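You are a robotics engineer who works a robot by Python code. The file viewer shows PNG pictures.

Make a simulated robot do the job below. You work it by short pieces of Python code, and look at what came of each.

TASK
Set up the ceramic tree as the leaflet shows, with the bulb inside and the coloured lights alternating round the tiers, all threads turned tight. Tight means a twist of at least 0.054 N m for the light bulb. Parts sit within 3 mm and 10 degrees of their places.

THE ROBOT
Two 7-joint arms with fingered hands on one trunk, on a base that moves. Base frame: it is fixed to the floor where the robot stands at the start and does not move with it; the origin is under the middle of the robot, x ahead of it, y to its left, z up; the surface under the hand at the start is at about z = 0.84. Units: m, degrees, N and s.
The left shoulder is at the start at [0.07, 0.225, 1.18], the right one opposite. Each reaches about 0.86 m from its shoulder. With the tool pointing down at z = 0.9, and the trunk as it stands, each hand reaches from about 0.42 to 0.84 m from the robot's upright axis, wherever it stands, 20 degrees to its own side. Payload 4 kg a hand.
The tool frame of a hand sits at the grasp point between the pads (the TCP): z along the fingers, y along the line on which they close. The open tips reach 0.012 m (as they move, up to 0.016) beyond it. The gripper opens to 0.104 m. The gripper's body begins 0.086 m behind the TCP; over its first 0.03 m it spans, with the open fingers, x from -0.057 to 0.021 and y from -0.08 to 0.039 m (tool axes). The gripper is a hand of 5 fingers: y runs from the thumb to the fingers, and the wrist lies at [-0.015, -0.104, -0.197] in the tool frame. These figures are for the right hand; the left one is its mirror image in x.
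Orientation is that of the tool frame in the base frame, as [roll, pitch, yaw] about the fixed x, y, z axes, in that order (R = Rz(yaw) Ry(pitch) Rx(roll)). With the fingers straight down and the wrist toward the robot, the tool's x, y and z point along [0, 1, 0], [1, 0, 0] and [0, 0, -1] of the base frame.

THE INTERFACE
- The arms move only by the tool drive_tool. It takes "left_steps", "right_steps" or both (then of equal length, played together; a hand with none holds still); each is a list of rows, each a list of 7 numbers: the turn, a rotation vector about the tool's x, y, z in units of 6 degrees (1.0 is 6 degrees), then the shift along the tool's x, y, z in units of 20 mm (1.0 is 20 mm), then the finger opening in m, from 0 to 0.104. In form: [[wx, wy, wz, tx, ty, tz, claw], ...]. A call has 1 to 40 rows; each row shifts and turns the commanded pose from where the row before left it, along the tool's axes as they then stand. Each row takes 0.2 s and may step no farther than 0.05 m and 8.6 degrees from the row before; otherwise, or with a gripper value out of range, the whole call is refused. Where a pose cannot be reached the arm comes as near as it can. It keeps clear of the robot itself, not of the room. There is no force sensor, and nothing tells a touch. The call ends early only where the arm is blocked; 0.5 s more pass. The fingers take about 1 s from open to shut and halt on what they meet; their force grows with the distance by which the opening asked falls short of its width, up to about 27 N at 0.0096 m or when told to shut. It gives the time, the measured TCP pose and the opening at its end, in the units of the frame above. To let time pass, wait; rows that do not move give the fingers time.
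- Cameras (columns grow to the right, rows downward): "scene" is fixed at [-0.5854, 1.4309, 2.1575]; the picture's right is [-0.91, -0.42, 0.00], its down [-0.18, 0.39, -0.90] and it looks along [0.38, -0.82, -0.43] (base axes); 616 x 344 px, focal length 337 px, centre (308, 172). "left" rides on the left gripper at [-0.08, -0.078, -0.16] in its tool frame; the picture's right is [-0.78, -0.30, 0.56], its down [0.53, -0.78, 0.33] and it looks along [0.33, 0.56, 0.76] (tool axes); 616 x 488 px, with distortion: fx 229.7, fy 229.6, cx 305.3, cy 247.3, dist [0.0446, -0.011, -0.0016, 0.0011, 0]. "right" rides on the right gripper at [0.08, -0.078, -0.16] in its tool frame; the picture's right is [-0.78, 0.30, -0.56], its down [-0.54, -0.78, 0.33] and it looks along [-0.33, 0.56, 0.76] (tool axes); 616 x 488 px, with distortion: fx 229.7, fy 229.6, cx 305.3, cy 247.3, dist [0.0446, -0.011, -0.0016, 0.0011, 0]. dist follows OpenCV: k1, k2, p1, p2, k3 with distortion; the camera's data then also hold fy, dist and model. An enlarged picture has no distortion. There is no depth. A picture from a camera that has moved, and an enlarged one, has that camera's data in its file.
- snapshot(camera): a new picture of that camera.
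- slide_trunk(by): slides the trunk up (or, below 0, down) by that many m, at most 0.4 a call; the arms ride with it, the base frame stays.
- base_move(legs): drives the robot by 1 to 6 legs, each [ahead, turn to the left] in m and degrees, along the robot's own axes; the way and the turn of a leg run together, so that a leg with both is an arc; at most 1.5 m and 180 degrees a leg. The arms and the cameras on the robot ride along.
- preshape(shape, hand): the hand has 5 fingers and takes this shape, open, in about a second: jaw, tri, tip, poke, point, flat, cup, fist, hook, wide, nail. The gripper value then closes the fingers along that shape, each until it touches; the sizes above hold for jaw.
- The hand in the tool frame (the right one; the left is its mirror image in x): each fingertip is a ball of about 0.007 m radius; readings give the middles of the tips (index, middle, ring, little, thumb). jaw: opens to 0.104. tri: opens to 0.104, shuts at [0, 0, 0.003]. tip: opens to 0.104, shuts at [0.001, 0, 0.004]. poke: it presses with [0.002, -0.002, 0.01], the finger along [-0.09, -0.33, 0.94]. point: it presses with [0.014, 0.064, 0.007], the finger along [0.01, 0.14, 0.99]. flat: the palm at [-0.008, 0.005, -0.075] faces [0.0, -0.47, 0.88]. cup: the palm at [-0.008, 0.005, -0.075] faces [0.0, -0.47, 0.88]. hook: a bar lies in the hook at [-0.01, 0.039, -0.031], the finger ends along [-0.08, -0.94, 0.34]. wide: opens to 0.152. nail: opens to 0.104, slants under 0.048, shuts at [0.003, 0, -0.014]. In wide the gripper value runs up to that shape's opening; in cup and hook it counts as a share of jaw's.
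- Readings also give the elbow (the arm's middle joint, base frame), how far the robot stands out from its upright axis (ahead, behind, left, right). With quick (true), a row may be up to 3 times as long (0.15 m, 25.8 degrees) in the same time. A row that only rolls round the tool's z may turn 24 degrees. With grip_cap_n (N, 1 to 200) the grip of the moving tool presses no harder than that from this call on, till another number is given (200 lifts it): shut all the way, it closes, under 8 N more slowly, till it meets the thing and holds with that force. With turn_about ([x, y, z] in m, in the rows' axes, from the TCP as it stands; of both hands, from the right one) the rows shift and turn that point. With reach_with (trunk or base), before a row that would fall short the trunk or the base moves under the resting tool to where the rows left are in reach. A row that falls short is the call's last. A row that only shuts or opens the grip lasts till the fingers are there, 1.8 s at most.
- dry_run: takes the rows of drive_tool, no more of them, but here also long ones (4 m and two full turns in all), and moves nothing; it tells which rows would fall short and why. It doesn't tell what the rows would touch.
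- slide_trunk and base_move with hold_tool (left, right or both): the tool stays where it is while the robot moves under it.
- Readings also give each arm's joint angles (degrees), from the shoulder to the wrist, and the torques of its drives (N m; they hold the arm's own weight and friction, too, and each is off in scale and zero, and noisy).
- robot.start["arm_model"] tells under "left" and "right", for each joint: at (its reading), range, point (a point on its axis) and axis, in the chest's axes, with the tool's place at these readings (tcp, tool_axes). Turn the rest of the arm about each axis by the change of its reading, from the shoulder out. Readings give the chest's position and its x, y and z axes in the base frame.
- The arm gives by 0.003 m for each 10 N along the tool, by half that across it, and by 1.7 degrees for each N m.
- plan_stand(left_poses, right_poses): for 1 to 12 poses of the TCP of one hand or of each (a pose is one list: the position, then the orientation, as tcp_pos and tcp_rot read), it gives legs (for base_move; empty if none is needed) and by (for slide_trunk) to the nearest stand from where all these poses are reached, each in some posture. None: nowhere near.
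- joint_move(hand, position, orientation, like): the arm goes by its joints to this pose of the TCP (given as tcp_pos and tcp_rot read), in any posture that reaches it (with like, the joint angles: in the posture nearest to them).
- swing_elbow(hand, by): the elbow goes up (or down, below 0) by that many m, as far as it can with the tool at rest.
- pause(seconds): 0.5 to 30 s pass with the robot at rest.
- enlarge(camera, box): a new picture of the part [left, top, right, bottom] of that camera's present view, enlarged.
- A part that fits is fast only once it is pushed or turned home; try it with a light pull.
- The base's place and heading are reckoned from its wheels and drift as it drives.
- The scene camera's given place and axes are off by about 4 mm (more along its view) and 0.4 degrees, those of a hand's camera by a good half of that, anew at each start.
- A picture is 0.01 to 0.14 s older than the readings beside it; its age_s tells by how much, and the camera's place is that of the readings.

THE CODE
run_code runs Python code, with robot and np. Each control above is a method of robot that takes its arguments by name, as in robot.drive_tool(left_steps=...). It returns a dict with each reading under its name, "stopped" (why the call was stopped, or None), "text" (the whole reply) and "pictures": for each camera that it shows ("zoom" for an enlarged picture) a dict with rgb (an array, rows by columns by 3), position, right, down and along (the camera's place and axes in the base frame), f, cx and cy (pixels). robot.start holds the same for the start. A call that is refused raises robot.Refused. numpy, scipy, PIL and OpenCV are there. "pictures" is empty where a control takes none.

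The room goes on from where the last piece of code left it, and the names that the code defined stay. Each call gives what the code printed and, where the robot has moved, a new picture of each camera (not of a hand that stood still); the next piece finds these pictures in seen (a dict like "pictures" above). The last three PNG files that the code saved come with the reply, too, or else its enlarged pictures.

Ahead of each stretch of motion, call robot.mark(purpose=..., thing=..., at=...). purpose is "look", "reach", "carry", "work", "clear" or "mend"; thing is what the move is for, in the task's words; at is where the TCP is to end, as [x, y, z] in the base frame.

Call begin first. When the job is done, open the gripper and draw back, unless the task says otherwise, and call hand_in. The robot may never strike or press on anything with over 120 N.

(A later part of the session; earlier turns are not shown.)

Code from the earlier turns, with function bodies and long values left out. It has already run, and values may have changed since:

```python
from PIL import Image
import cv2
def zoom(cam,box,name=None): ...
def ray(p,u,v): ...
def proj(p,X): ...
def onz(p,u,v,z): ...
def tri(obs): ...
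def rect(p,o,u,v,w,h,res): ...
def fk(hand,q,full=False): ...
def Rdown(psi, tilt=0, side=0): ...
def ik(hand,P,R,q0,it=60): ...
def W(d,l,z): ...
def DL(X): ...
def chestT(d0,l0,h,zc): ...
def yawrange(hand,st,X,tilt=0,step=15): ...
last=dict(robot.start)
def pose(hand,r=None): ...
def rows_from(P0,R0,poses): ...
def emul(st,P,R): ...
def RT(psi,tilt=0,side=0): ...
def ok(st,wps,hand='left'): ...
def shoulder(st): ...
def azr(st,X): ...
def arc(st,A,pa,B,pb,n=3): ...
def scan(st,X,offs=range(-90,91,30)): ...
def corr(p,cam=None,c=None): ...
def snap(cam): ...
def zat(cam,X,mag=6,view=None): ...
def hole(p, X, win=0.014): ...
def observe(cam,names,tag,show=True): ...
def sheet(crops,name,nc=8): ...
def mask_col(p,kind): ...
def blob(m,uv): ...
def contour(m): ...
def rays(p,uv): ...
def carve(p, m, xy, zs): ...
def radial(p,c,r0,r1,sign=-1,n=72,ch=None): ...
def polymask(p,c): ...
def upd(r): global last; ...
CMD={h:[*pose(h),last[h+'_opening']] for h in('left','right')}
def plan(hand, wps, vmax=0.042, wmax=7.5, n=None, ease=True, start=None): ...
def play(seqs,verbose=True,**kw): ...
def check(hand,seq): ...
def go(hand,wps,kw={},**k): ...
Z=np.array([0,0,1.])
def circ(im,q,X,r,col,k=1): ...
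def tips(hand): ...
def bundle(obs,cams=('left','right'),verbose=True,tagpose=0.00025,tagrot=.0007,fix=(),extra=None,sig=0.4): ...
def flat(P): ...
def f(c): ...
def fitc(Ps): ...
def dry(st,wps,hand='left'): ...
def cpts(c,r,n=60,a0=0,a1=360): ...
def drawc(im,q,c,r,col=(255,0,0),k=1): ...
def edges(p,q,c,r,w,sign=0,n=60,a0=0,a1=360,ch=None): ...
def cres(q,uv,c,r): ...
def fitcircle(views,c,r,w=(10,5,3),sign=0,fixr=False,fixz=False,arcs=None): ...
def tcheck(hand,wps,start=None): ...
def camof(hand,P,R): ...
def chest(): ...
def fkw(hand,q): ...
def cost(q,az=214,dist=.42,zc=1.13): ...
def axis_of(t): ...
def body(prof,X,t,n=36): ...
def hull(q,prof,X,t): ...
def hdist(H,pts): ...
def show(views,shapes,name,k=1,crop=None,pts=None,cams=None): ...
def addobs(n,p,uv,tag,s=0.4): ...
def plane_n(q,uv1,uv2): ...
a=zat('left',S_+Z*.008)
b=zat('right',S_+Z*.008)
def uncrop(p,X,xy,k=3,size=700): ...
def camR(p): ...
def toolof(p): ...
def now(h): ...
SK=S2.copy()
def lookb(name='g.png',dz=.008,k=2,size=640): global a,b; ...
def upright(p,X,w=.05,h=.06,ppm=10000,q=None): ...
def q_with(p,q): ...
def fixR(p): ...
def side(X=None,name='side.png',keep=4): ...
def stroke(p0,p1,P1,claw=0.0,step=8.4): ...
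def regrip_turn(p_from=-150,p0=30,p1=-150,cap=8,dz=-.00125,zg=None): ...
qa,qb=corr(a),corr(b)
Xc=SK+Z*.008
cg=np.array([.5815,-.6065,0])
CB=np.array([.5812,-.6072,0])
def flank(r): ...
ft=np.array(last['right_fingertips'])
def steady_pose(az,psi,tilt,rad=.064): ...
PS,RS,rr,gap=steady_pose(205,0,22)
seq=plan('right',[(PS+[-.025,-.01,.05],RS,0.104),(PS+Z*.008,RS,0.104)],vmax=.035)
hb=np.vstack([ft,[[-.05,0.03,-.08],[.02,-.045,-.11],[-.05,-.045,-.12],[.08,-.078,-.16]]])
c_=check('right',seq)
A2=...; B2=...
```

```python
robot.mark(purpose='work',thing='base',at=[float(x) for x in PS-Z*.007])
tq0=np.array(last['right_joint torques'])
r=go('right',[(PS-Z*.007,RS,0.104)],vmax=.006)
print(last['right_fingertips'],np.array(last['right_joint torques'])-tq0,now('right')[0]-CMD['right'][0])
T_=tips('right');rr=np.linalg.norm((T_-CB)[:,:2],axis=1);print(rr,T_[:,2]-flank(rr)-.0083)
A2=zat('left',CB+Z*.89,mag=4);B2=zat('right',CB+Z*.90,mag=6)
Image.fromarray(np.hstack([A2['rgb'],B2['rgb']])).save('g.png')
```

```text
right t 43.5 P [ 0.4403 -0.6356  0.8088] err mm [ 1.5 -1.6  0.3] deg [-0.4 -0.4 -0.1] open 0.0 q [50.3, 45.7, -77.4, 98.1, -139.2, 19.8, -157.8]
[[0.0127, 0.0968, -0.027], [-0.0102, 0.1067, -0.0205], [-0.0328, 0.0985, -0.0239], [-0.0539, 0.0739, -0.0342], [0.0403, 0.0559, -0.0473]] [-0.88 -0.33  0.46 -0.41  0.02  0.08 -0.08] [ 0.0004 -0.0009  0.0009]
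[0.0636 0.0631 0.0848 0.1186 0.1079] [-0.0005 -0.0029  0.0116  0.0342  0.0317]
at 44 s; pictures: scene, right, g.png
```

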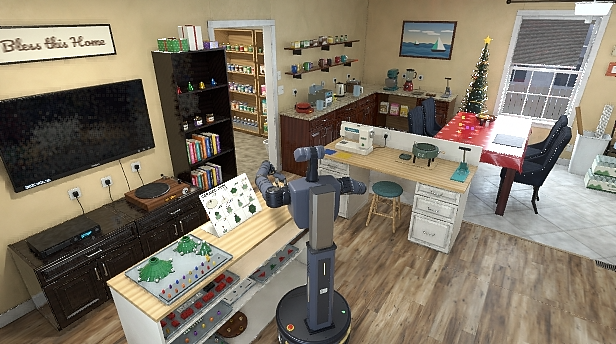

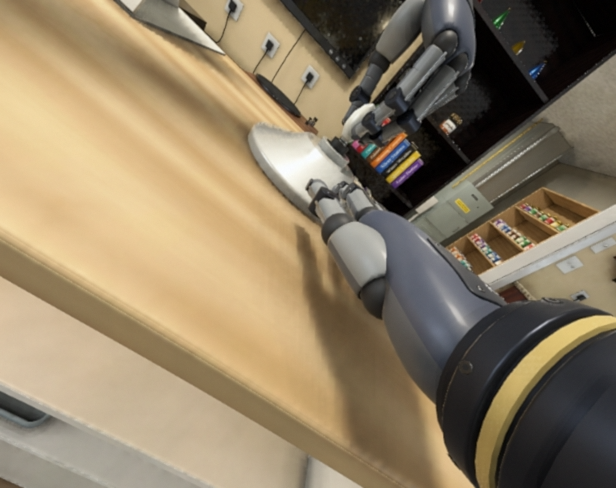

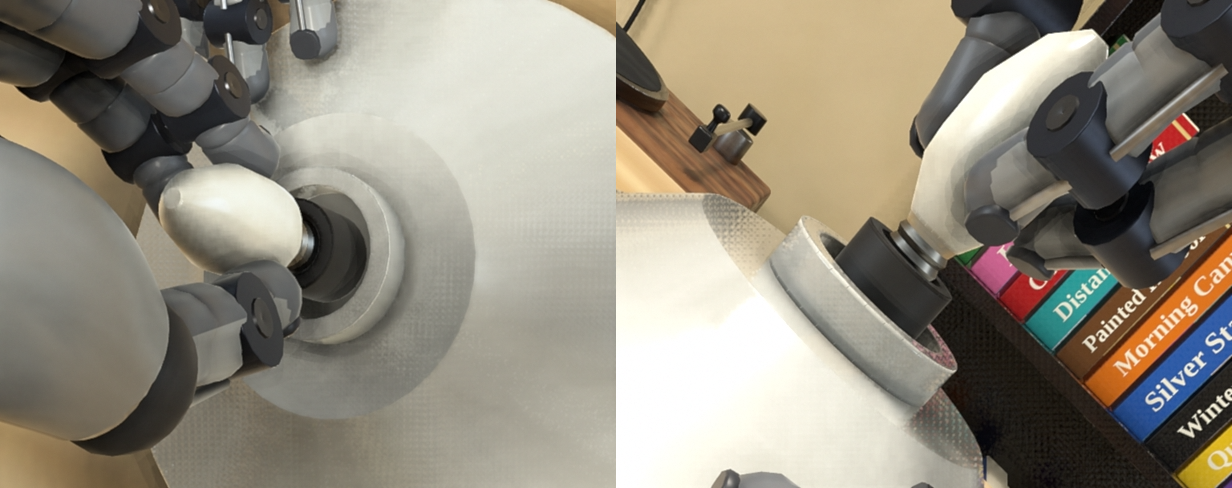

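```python
r=go('right',[(PS-Z*.019,RS,0.104)],vmax=.006)
print(last['right_fingertips'],np.array(last['right_joint torques'])-tq0,now('right')[0]-CMD['right'][0])
T_=tips('right');rr=np.linalg.norm((T_-CB)[:,:2],axis=1);print(rr,T_[:,2],T_[:,2]-flank(rr)-.0083)
A2=zat('left',CB+Z*.89,mag=6);B2=zat('right',CB+Z*.90,mag=6)
Image.fromarray(np.hstack([A2['rgb'],B2['rgb']])).save('g.png')
```

```text
right t 44.8 P [ 0.4401 -0.6357  0.8011] err mm [ 1.3 -1.7  4.6] deg [-0.2 -1.7 -0.1] open 0.0 q [48.6, 45.2, -76.8, 96.6, -140.5, 17.0, -157.9]
[[0.011, 0.0992, -0.0283], [-0.011, 0.1098, -0.0232], [-0.0328, 0.0985, -0.0239], [-0.0539, 0.0739, -0.0342], [0.0403, 0.0559, -0.0473]] [-3.4  -0.39 -1.68 -2.28  0.01  1.52 -0.11] [ 0.0024 -0.0012  0.0055]
[0.064  0.0636 0.0861 0.1199 0.1095] [0.8668 0.8665 0.8627 0.8623 0.8667] [-0.0039 -0.0046  0.0065  0.0284  0.026 ]
at 45 s; pictures: scene, right, g.png
```

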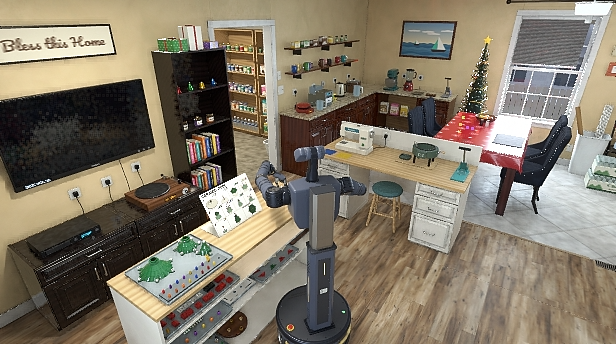

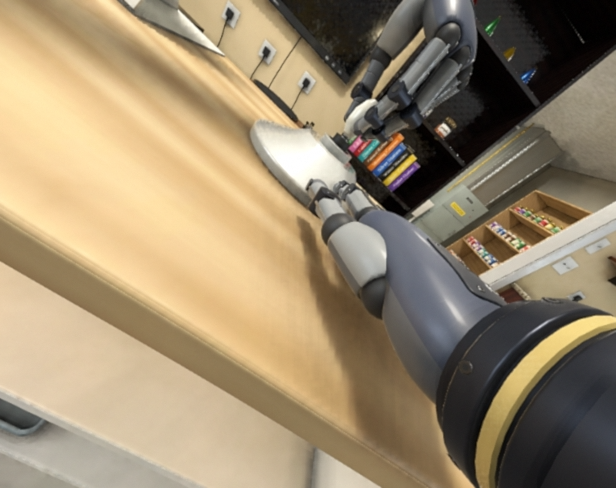

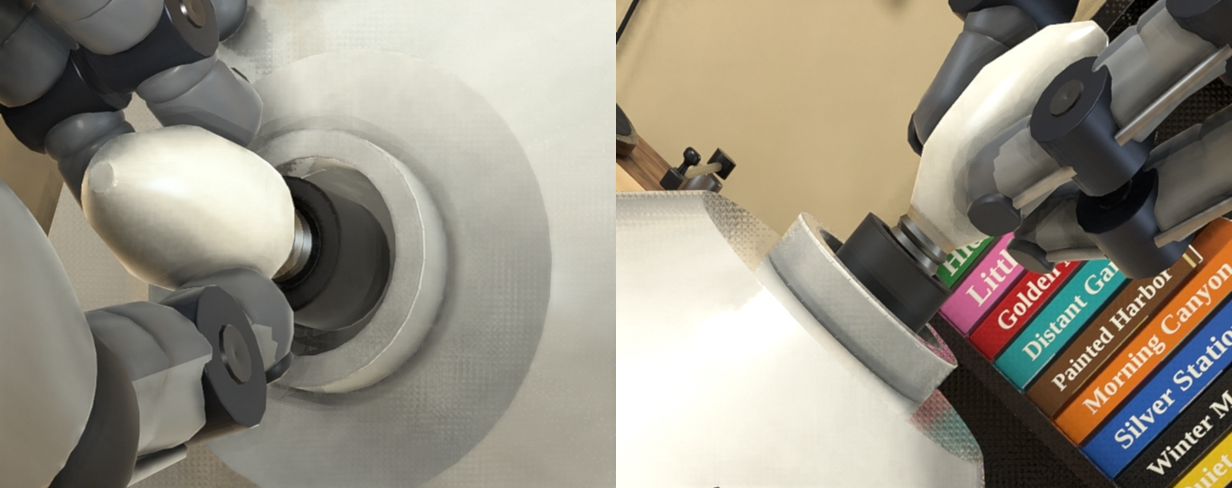

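```python
robot.mark(purpose='work',thing='light bulb',at=[0.582,-0.608,0.922])
SK=CB+Z*.8964
HB=[]
def side(name='side.png',keep=4):
    p=zat('right',SK+Z*.012);im=upright(p,SK+Z*.015,.036,.06).copy()
    for k in range(-15,45,5): cv2.line(im,(0,int(450-k*10)),(15,int(450-k*10)),(255,0,0));cv2.putText(im,str(k),(16,int(455-k*10)),0,.4,(255,0,0))
    HB.append(im);Image.fromarray(np.hstack(HB[-keep:])).save(name)
def swing_back(P,p_from=-150,p0=30):
    seq=[(CMD['left'][0],Rdown(p_from),0.038),(P,Rdown(p_from),0.038)]
    CMDs=CMD['left'];CMD['left']=[P,Rdown(p_from),.038]
    back=stroke(p_from,p0,P,0.038,step=16);CMD['left']=CMDs
    print(check('left',seq+back))
    return play({'left':seq+back})
side()
r=swing_back(np.array([.5820,-.6084,.9222]))
side()
a=zat('left',SK+Z*.02);b=zat('right',SK+Z*.02)
show([a,b],[(SK,.0103),(SK-Z*.0094,.0197),(SK+Z*.047,.002)],'g.png',k=1.4)
print(toolof(a)[0])
```

```text
every row is in reach
left t 49.9 P [ 0.5806 -0.6057  0.9212] err mm [-1.4  2.7 -1. ] deg [-0.1  0.2  0.1] open 0.0382 q [85.8, -8.4, -96.4, 41.0, 61.2, -104.0, 122.8]
[ 0.5824 -0.6083  0.9211]
at 50 s; pictures: scene, right, left, side.png, g.png
```

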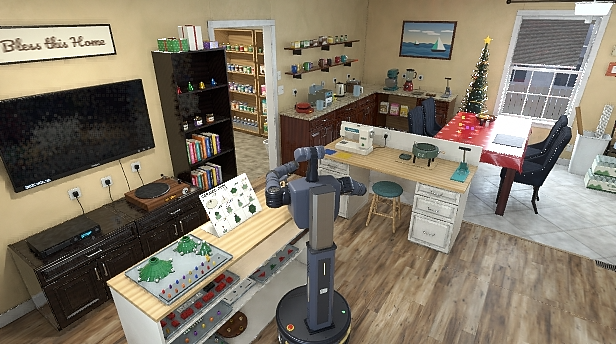

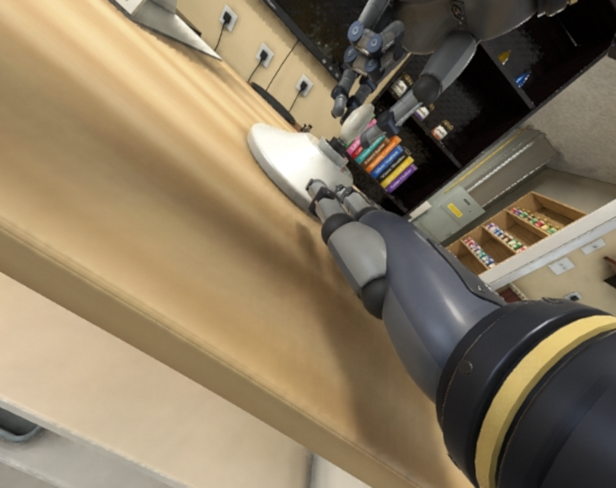

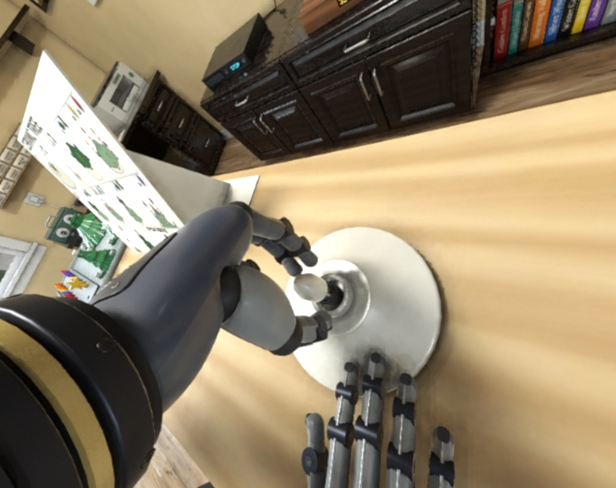

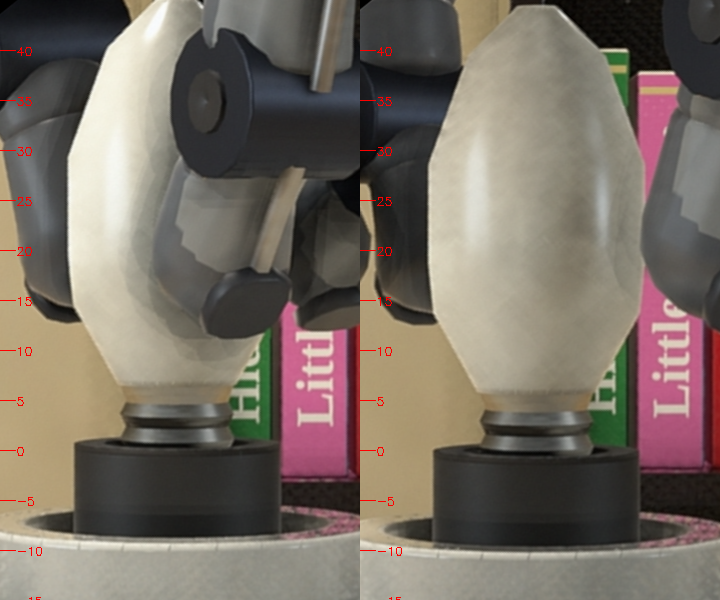

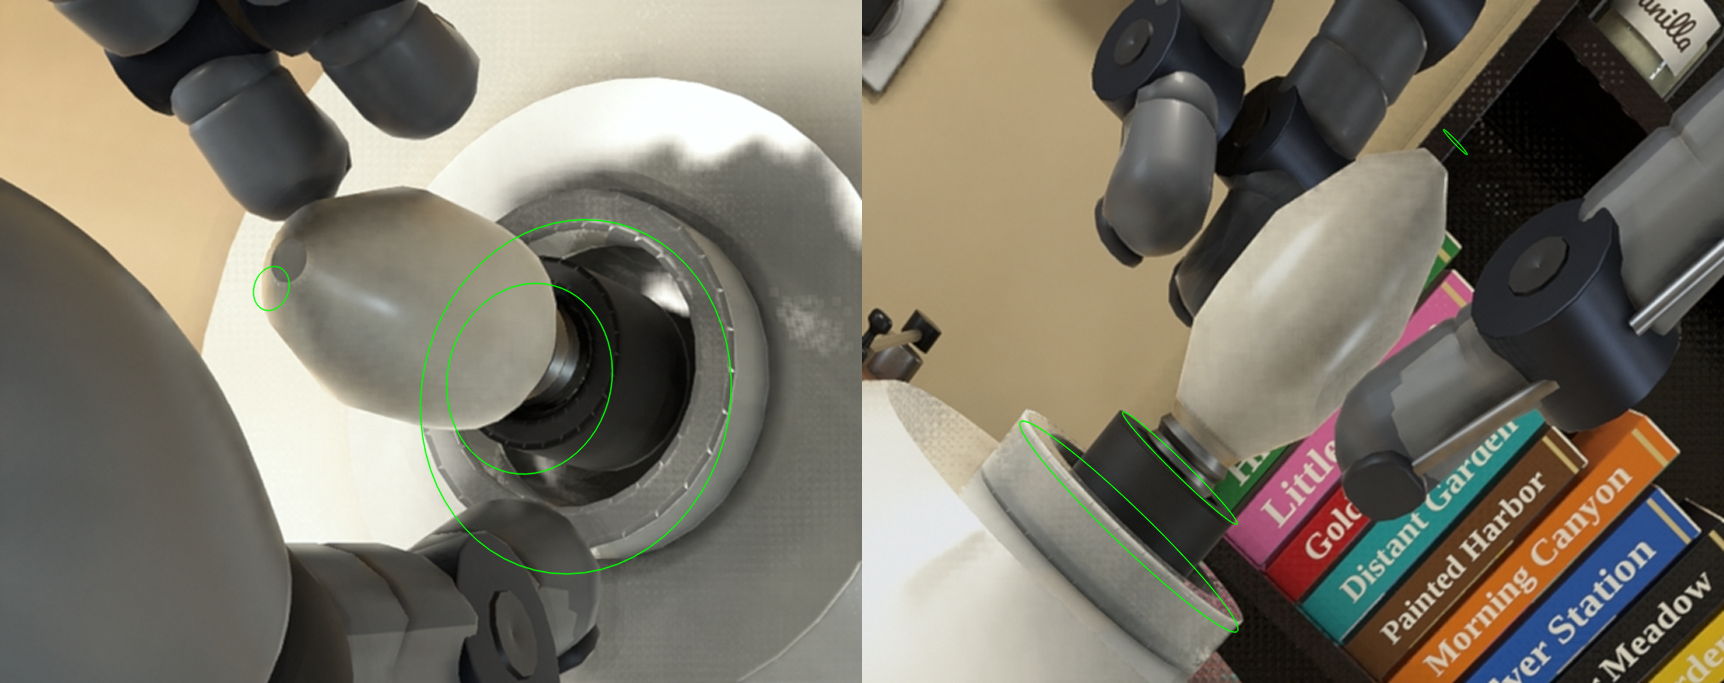

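```python
def in_tool(p,uv,zt):
    Pt,Rt=toolof(p);o,d=ray(corr(p),*uv);o=Rt.T@(o-Pt);d=Rt.T@d;return o+d*(zt-o[2])/d[2]
bt=in_tool(a,(289/1.4,261/1.4),-.020);print('bulb top in tool',bt)
q=corr(a);dn=np.array([q['right'],q['down'],q['along']]).T@np.array([-.0402,.1472,.9883]);nat=in_tool(a,proj(q,q['position']+dn*.2),-.0205);print('natural',nat)
dl=Rdown(30)@np.r_[(bt-nat)[:2],0];print(dl)
```

```text
bulb top in tool [ 0.0001  0.002  -0.02  ]
natural [-0.0006  0.0017 -0.0205]
[-0.0001  0.0008  0.    ]
at 50 s; pictures: none, as the robot has not moved
```

```python
def grip_turn(cap=8,p0=30,p1=-150,dz=-.0012,dxy=(0,0)):
    P=CMD['left'][0]
    r=play({'left':[(P,Rdown(p0),0.0)]},grip_cap_n=cap,verbose=False);print('grip',r['left_opening'],r['left_fingertips'][:2],r['left_fingertips'][4])
    side()
    r=play({'left':stroke(p0,p1,P+[*dxy,dz])});print(r['left_fingertips'][:2],r['left_fingertips'][4],r['left_joint torques'],r['right_joint torques'])
    side()
    return r
r=grip_turn(dxy=(0,.0005))
a=zat('left',SK+Z*.02);b=zat('right',SK+Z*.02);show([a,b],[],'g.png',k=1)
```

```text
grip 0.0164 [[-0.0092, 0.0142, 0.0048], [0.0093, 0.0134, 0.0043]] [0.0008, -0.0156, 0.0021]
left t 56.8 P [ 0.5819 -0.6064  0.9211] err mm [-0.1  1.5  0.1] deg [-0.6  0.   0.2] open 0.0127 q [80.4, 4.7, -76.5, 28.5, 111.4, -82.7, -85.2]
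[[-0.0078, 0.0124, 0.0037], [0.009, 0.0121, 0.0031]] [-0.0002, -0.0167, 0.0028] [16.94, -2.7, 3.94, 0.55, 0.89, -0.2, 0.18] [9.77, 1.18, 1.61, 1.92, 0.17, 1.37, -0.44]
at 57 s; pictures: scene, right, left, side.png, g.png
```

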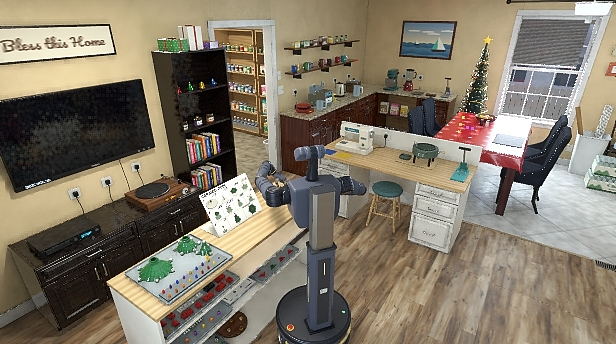

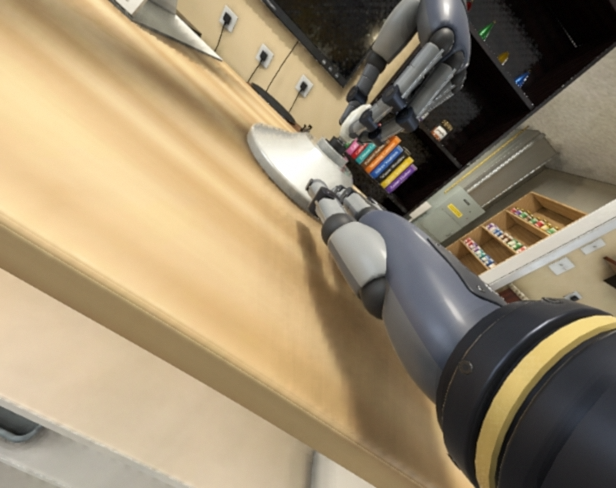

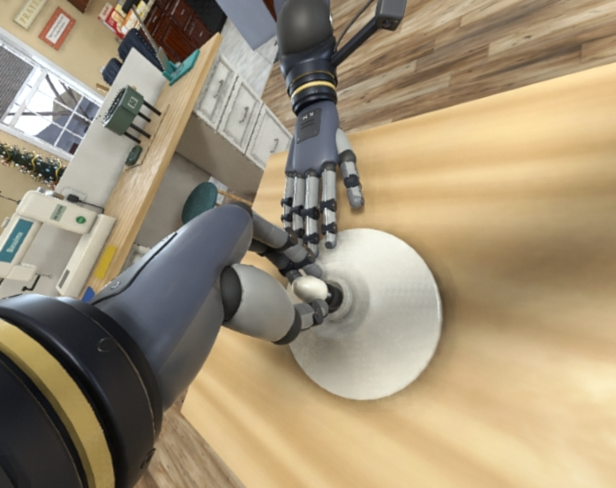

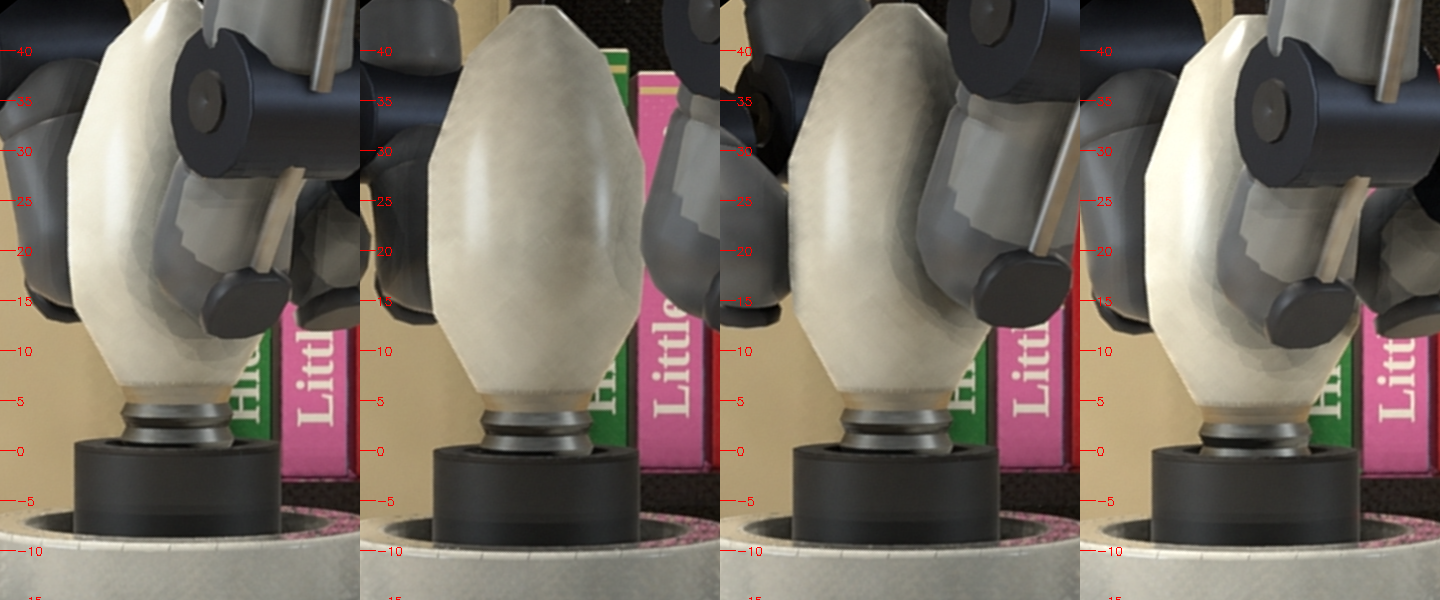

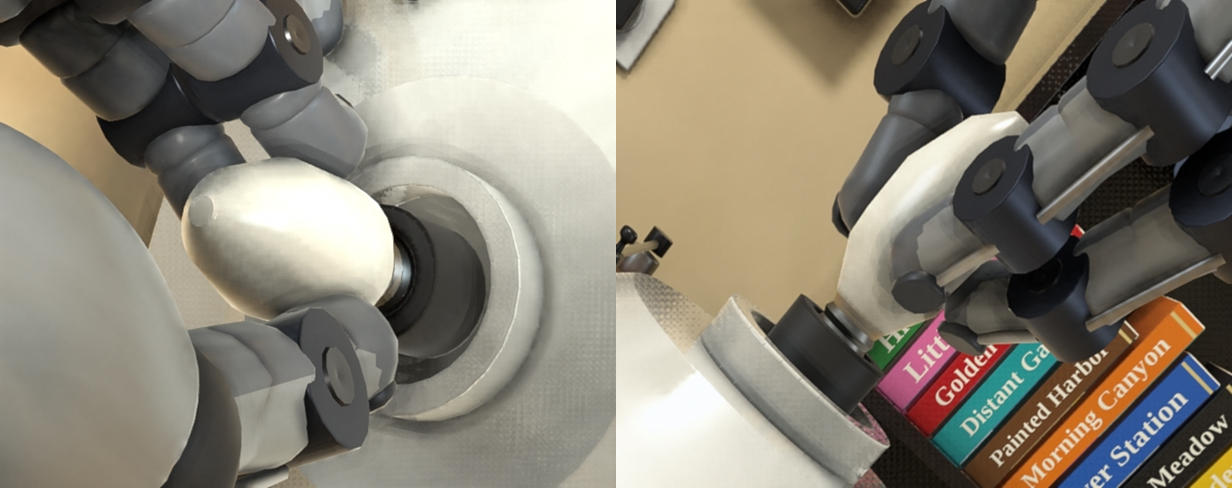

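```python
r=swing_back(np.array([.5820,-.6082,CMD['left'][0][2]]))
r=grip_turn(dxy=(0,.0003))
Image.fromarray(np.hstack([HB[-3],HB[-2],HB[-1]])).save('side.png')
```

```text
every row is in reach
left t 62.0 P [ 0.5797 -0.6051  0.9203] err mm [-2.3  3.1 -0.7] deg [-0.4 -0.1  0.1] open 0.0369 q [82.6, -8.2, -89.6, 41.2, 53.3, -106.0, 121.8]
grip 0.0128 [[-0.0087, 0.0139, 0.005], [0.0092, 0.0137, 0.0045]] [-0.0005, -0.0152, 0.0024]
left t 68.8 P [ 0.5831 -0.6068  0.9183] err mm [ 1.1  1.1 -1.5] deg [-0.2 -0.   0.4] open 0.0116 q [79.7, 4.0, -74.8, 27.1, 109.6, -83.1, -85.5]
[[-0.0084, 0.0125, 0.0041], [0.0092, 0.012, 0.0028]] [-0.0016, -0.0167, 0.0032] [16.55, -3.5, 3.85, 1.17, 1.01, -0.03, 0.2] [10.01, 1.0, 2.89, 2.98, -0.09, 0.85, -0.44]
at 69 s; pictures: scene, side.png
```

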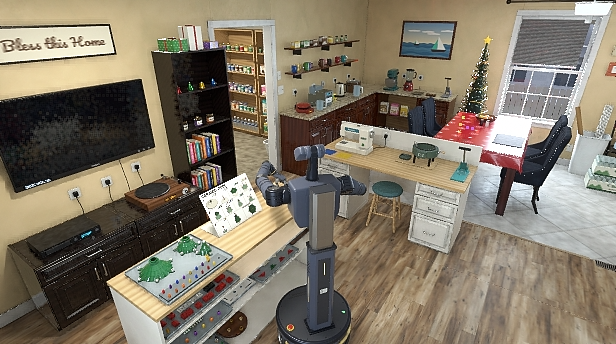

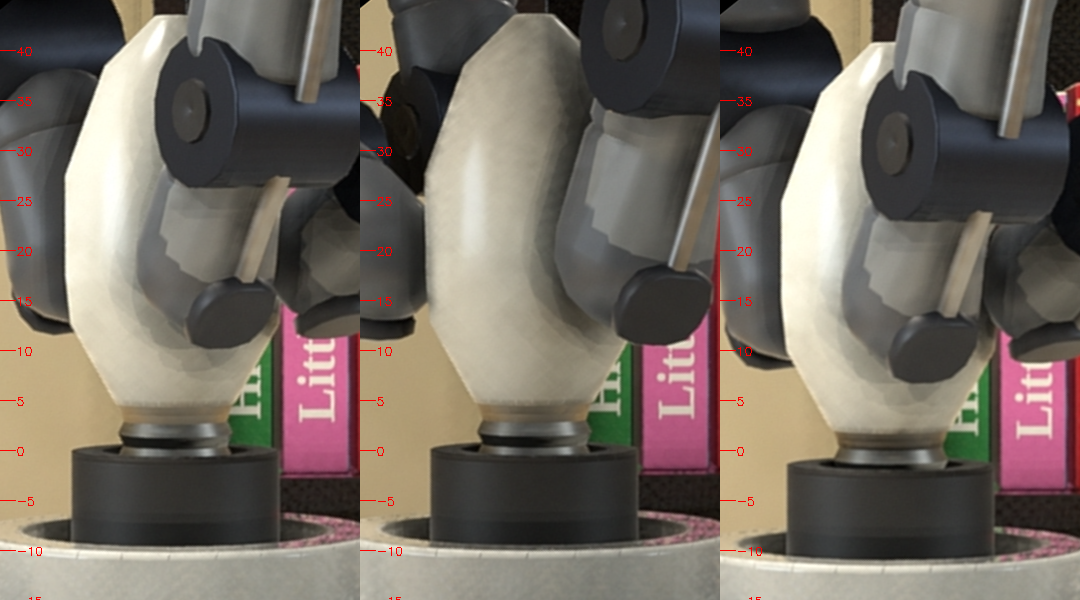

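```python
r=swing_back(np.array([.5820,-.6082,CMD['left'][0][2]+.0005]))
r=grip_turn(dxy=(0,.0003),dz=-.001)
Image.fromarray(np.hstack([HB[-3],HB[-2],HB[-1]])).save('side.png')
```

```text
every row is in reach
left t 73.1 P [ 0.5807 -0.6074  0.9187] err mm [-1.3  0.8 -1.6] deg [-0.2  0.3  0.3] open 0.038 q [84.1, -8.7, -93.4, 40.1, 57.5, -104.5, 122.2]
grip 0.0148 [[-0.0092, 0.0125, 0.004], [0.0091, 0.0137, 0.0039]] [-0.0003, -0.0149, 0.0026]
left t 79.9 P [ 0.5812 -0.6061  0.9181] err mm [-0.8  1.8 -1.2] deg [-0.2  0.6  0.3] open 0.0118 q [80.4, 4.6, -77.4, 27.7, 112.7, -82.9, -85.5]
[[-0.0088, 0.011, 0.0045], [0.0084, 0.0133, 0.0032]] [0.0002, -0.0166, 0.0031] [18.83, -3.63, 4.7, 1.21, 1.35, 0.13, 0.17] [9.37, 1.57, 1.89, 2.55, -0.03, 0.99, -0.44]
at 80 s; pictures: scene, side.png
```

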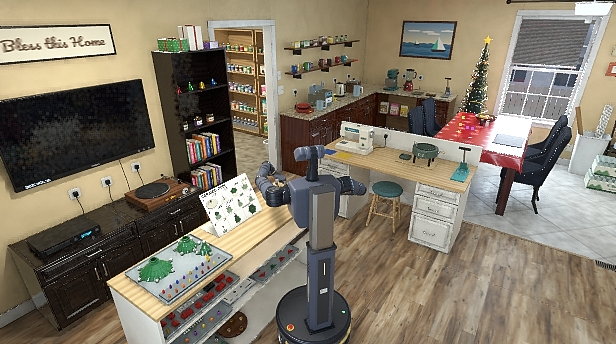

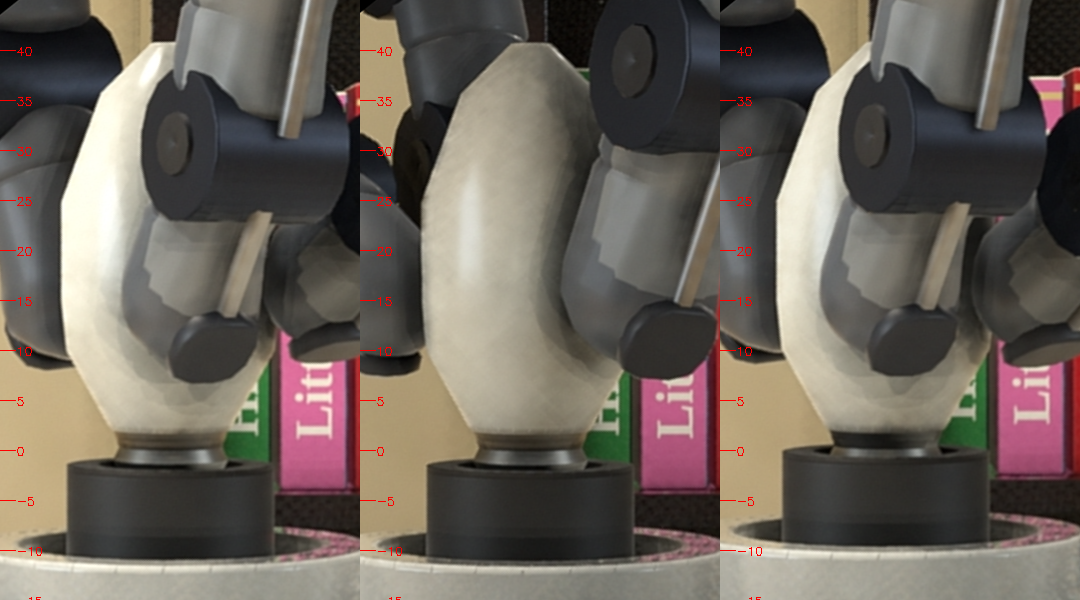

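```python
r=swing_back(np.array([.5820,-.6082,CMD['left'][0][2]-.0003]))
r=grip_turn(dxy=(0,.0003),dz=-.0012)
Image.fromarray(np.hstack([HB[-3],HB[-2],HB[-1]])).save('side.png')
a=zat('left',SK+Z*.02);b=zat('right',SK+Z*.02);show([a,b],[],'g.png',k=1)
```

```text
every row is in reach
left t 84.2 P [ 0.5803 -0.6084  0.9167] err mm [-1.7 -0.2 -2.3] deg [-0.   0.   0.8] open 0.0379 q [84.4, -9.6, -95.7, 38.6, 59.5, -103.6, 122.5]
grip 0.0154 [[-0.0089, 0.0146, 0.0042], [0.0085, 0.0157, 0.0041]] [0.0, -0.0137, 0.0023]
left t 91.0 P [ 0.5835 -0.6055  0.9164] err mm [ 1.5  2.4 -1.4] deg [-0.6  0.   0.7] open 0.0126 q [80.7, 4.7, -79.4, 27.7, 114.2, -81.8, -85.7]
[[-0.009, 0.0141, 0.0038], [0.0076, 0.013, 0.0039]] [-0.0033, -0.015, 0.0035] [18.02, -2.23, 4.29, 0.44, 0.94, 0.27, 0.02] [9.12, 1.91, 1.74, 2.28, -0.03, 0.88, -0.44]
at 91 s; pictures: scene, right, side.png, g.png
```

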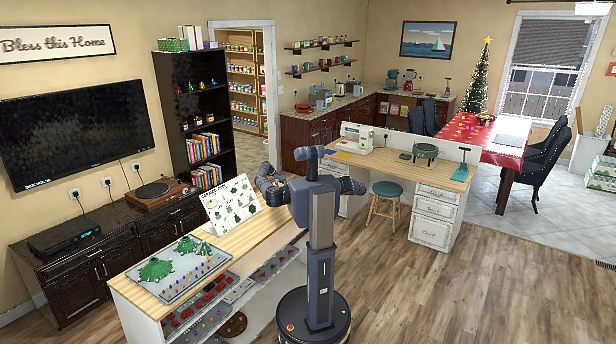

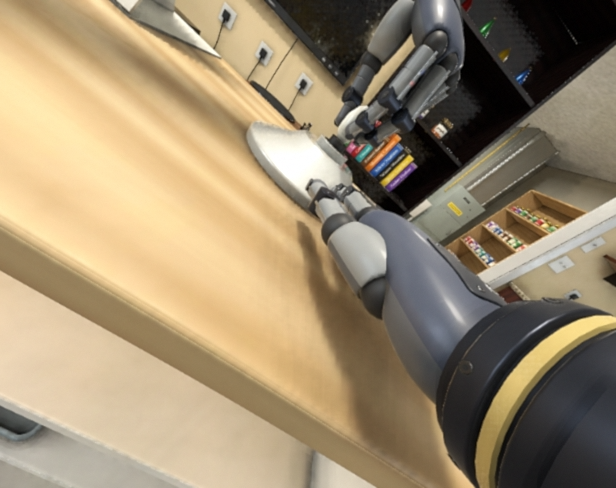

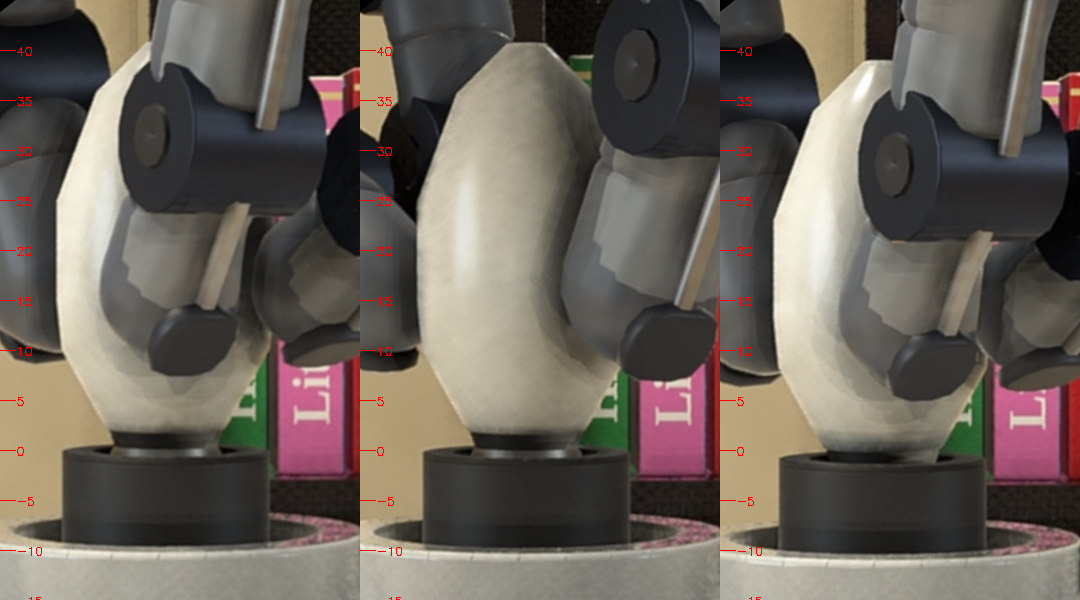

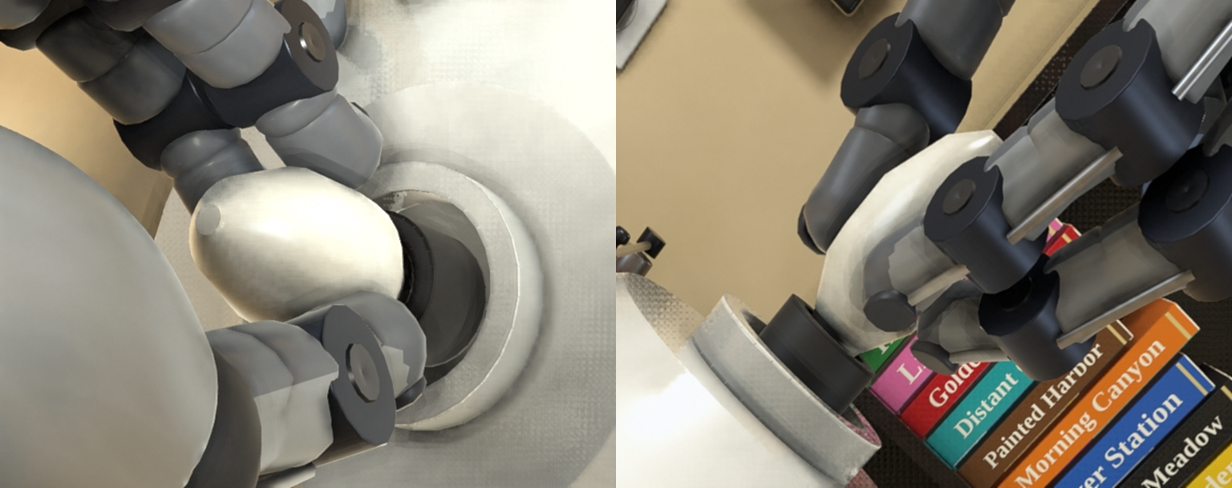

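```python
r=swing_back(np.array([.5820,-.6076,CMD['left'][0][2]]),-150,-20)
def neck():
    ims=[]
    for k in range(4):
        p=zat('right',SK+Z*.018);ims.append(upright(p,SK+Z*.018,.03,.056,ppm=14000).astype(float))
    return np.mean(ims,0).astype(np.uint8)
r=play({'left':[(CMD['left'][0],Rdown(-20),0.0)]},grip_cap_n=10,verbose=False);print('grip',r['left_opening'],r['left_fingertips'][:2],r['left_fingertips'][4],r['left_joint torques'])
n0=neck();a0=zat('left',SK+Z*.02)
r=play({'left':stroke(-20,-85,CMD['left'][0],step=6)});print(r['left_fingertips'][:2],r['left_fingertips'][4],r['left_joint torques'],r['right_joint torques'])
n1=neck();a1=zat('left',SK+Z*.02)
Image.fromarray(np.hstack([n0,n1])).save('side.png');Image.fromarray(np.hstack([a0['rgb'],a1['rgb']])).save('g.png')
```

```text
every row is in reach
left t 94.7 P [ 0.5801 -0.6067  0.9158] err mm [-1.9  0.9 -2. ] deg [-0.4  0.   0.5] open 0.0382 q [89.9, 10.2, -102.9, 74.7, 55.6, -79.8, 97.7]
grip 0.0153 [[-0.0093, 0.0119, 0.004], [0.0086, 0.016, 0.0039]] [-0.0004, -0.0146, 0.0019] [16.38, -0.95, 6.98, -2.08, -0.81, -0.02, 0.11]
left t 99.3 P [ 0.5771 -0.6077  0.9156] err mm [-4.9 -0.1 -2.2] deg [-0.4  0.2  0.3] open 0.0139 q [88.7, 23.8, -101.6, 77.4, 79.3, -42.1, 20.6]
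[[-0.0083, 0.0064, 0.0021], [0.0085, 0.0147, 0.0035]] [-0.0017, -0.0133, 0.0022] [18.27, 3.32, 8.76, -4.61, -1.55, 0.82, -0.07] [10.28, 1.15, 1.67, 2.29, 0.18, 1.28, -0.54]
at 99 s; pictures: scene, right, left, side.png, g.png
```

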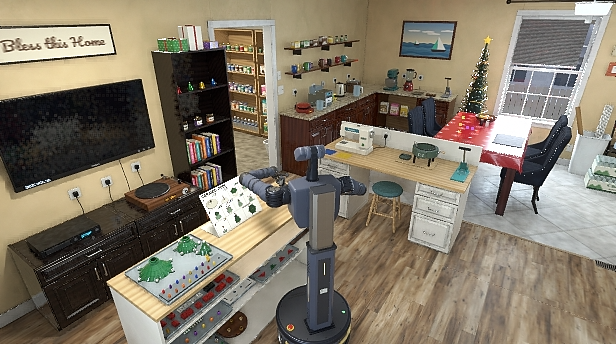

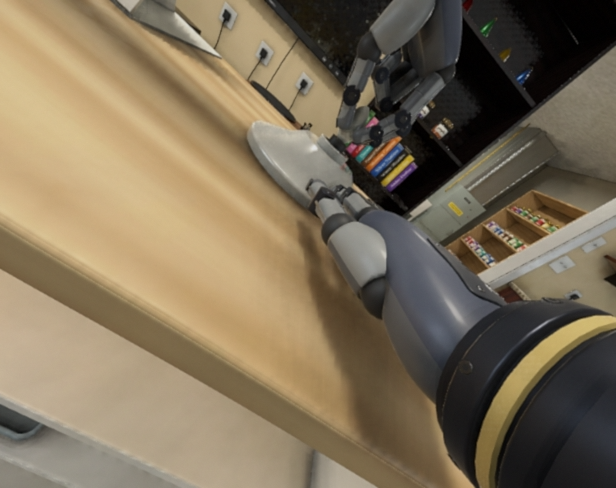

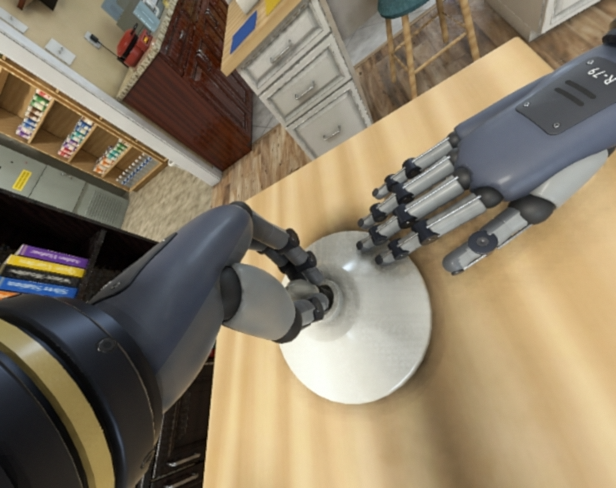

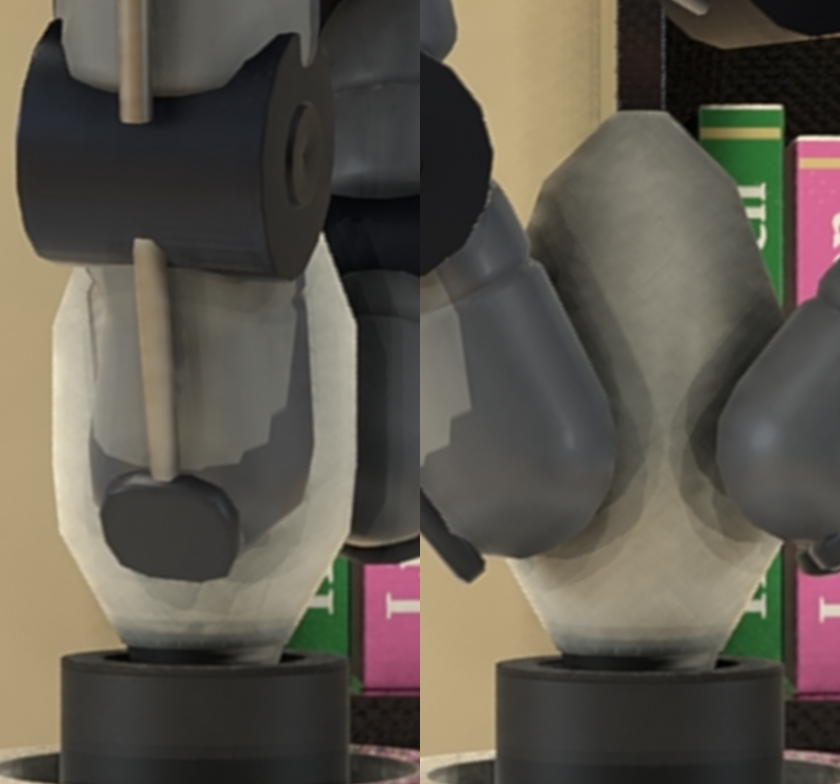

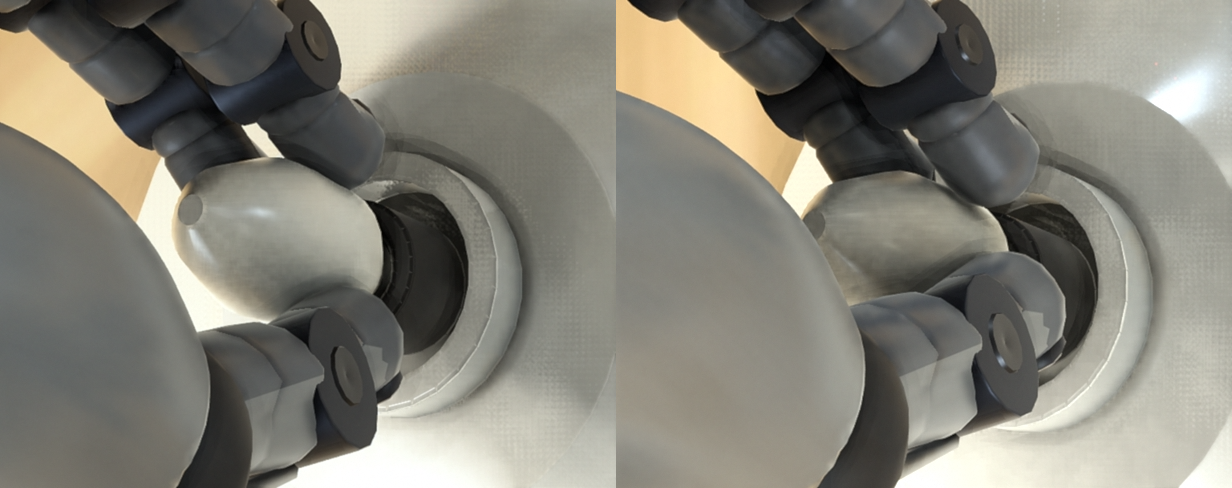

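```python
def avg_tq(n=4,hand='left'):
    return np.array([upd(robot.pause(seconds=0.5))[hand+'_joint torques'] for _ in range(n)])
ta=np.vstack([[last['left_joint torques']],avg_tq(3)]);print(ta)
qL=np.array(last['left_joint angles'])
robot.mark(purpose='clear',thing='light bulb',at=[0.582,-0.608,0.98])
r=play({'left':[(CMD['left'][0],CMD['left'][1],0.046)]})
tb=np.vstack([[last['left_joint torques']],avg_tq(3)]);print(tb)
def wrench(hand,q,dt,X,sig=np.array([.6,.4,.4,.3,.15,.12,.03])):
    Rc,c=chest();P,R,pt,ax=fk(hand,q,True);pt=pt@Rc.T+c;ax=ax@Rc.T
    J=np.c_[np.cross(ax,X-pt),ax];A=np.vstack([J/sig[:,None],np.diag([0,0,0,10,10,0])]);w=np.linalg.lstsq(A,np.r_[dt/sig,np.zeros(6)],rcond=None)[0]
    return w,np.sqrt(np.diag(np.linalg.inv(A.T@A)))
print(wrench('left',qL,ta.mean(0)-tb.mean(0),SK+Z*.017))
n2=neck();Image.fromarray(np.hstack([n0,n1,n2])).save('side.png')
```

```text
[[18.27  3.32  8.76 -4.61 -1.55  0.82 -0.07]
 [18.66  3.51  8.33 -4.87 -1.45  0.78 -0.09]
 [18.7   3.41  8.56 -4.77 -1.43  0.77 -0.1 ]
 [18.82  3.23  8.1  -4.71 -1.46  0.73 -0.09]]
left t 102.5 P [ 0.5802 -0.6076  0.9157] err mm [-1.8  0.  -2.1] deg [-0.3  0.1  0.6] open 0.0459 q [88.8, 23.9, -101.5, 77.1, 79.3, -42.3, 20.4]
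[[16.43 -0.53  7.62 -1.74 -0.3   0.71  0.16]
 [16.19 -0.47  8.25 -1.98 -0.28  0.69  0.06]
 [16.56 -0.15  7.71 -1.63 -0.3   0.75  0.14]
 [16.42  0.05  7.88 -1.96 -0.25  0.67  0.09]]
(array([ 6.6096, -1.0691,  1.8508, -0.0297,  0.0129, -0.0118]), array([0.4975, 0.9777, 0.9632, 0.096 , 0.094 , 0.0736]))
at 104 s; pictures: scene, left, side.png
```

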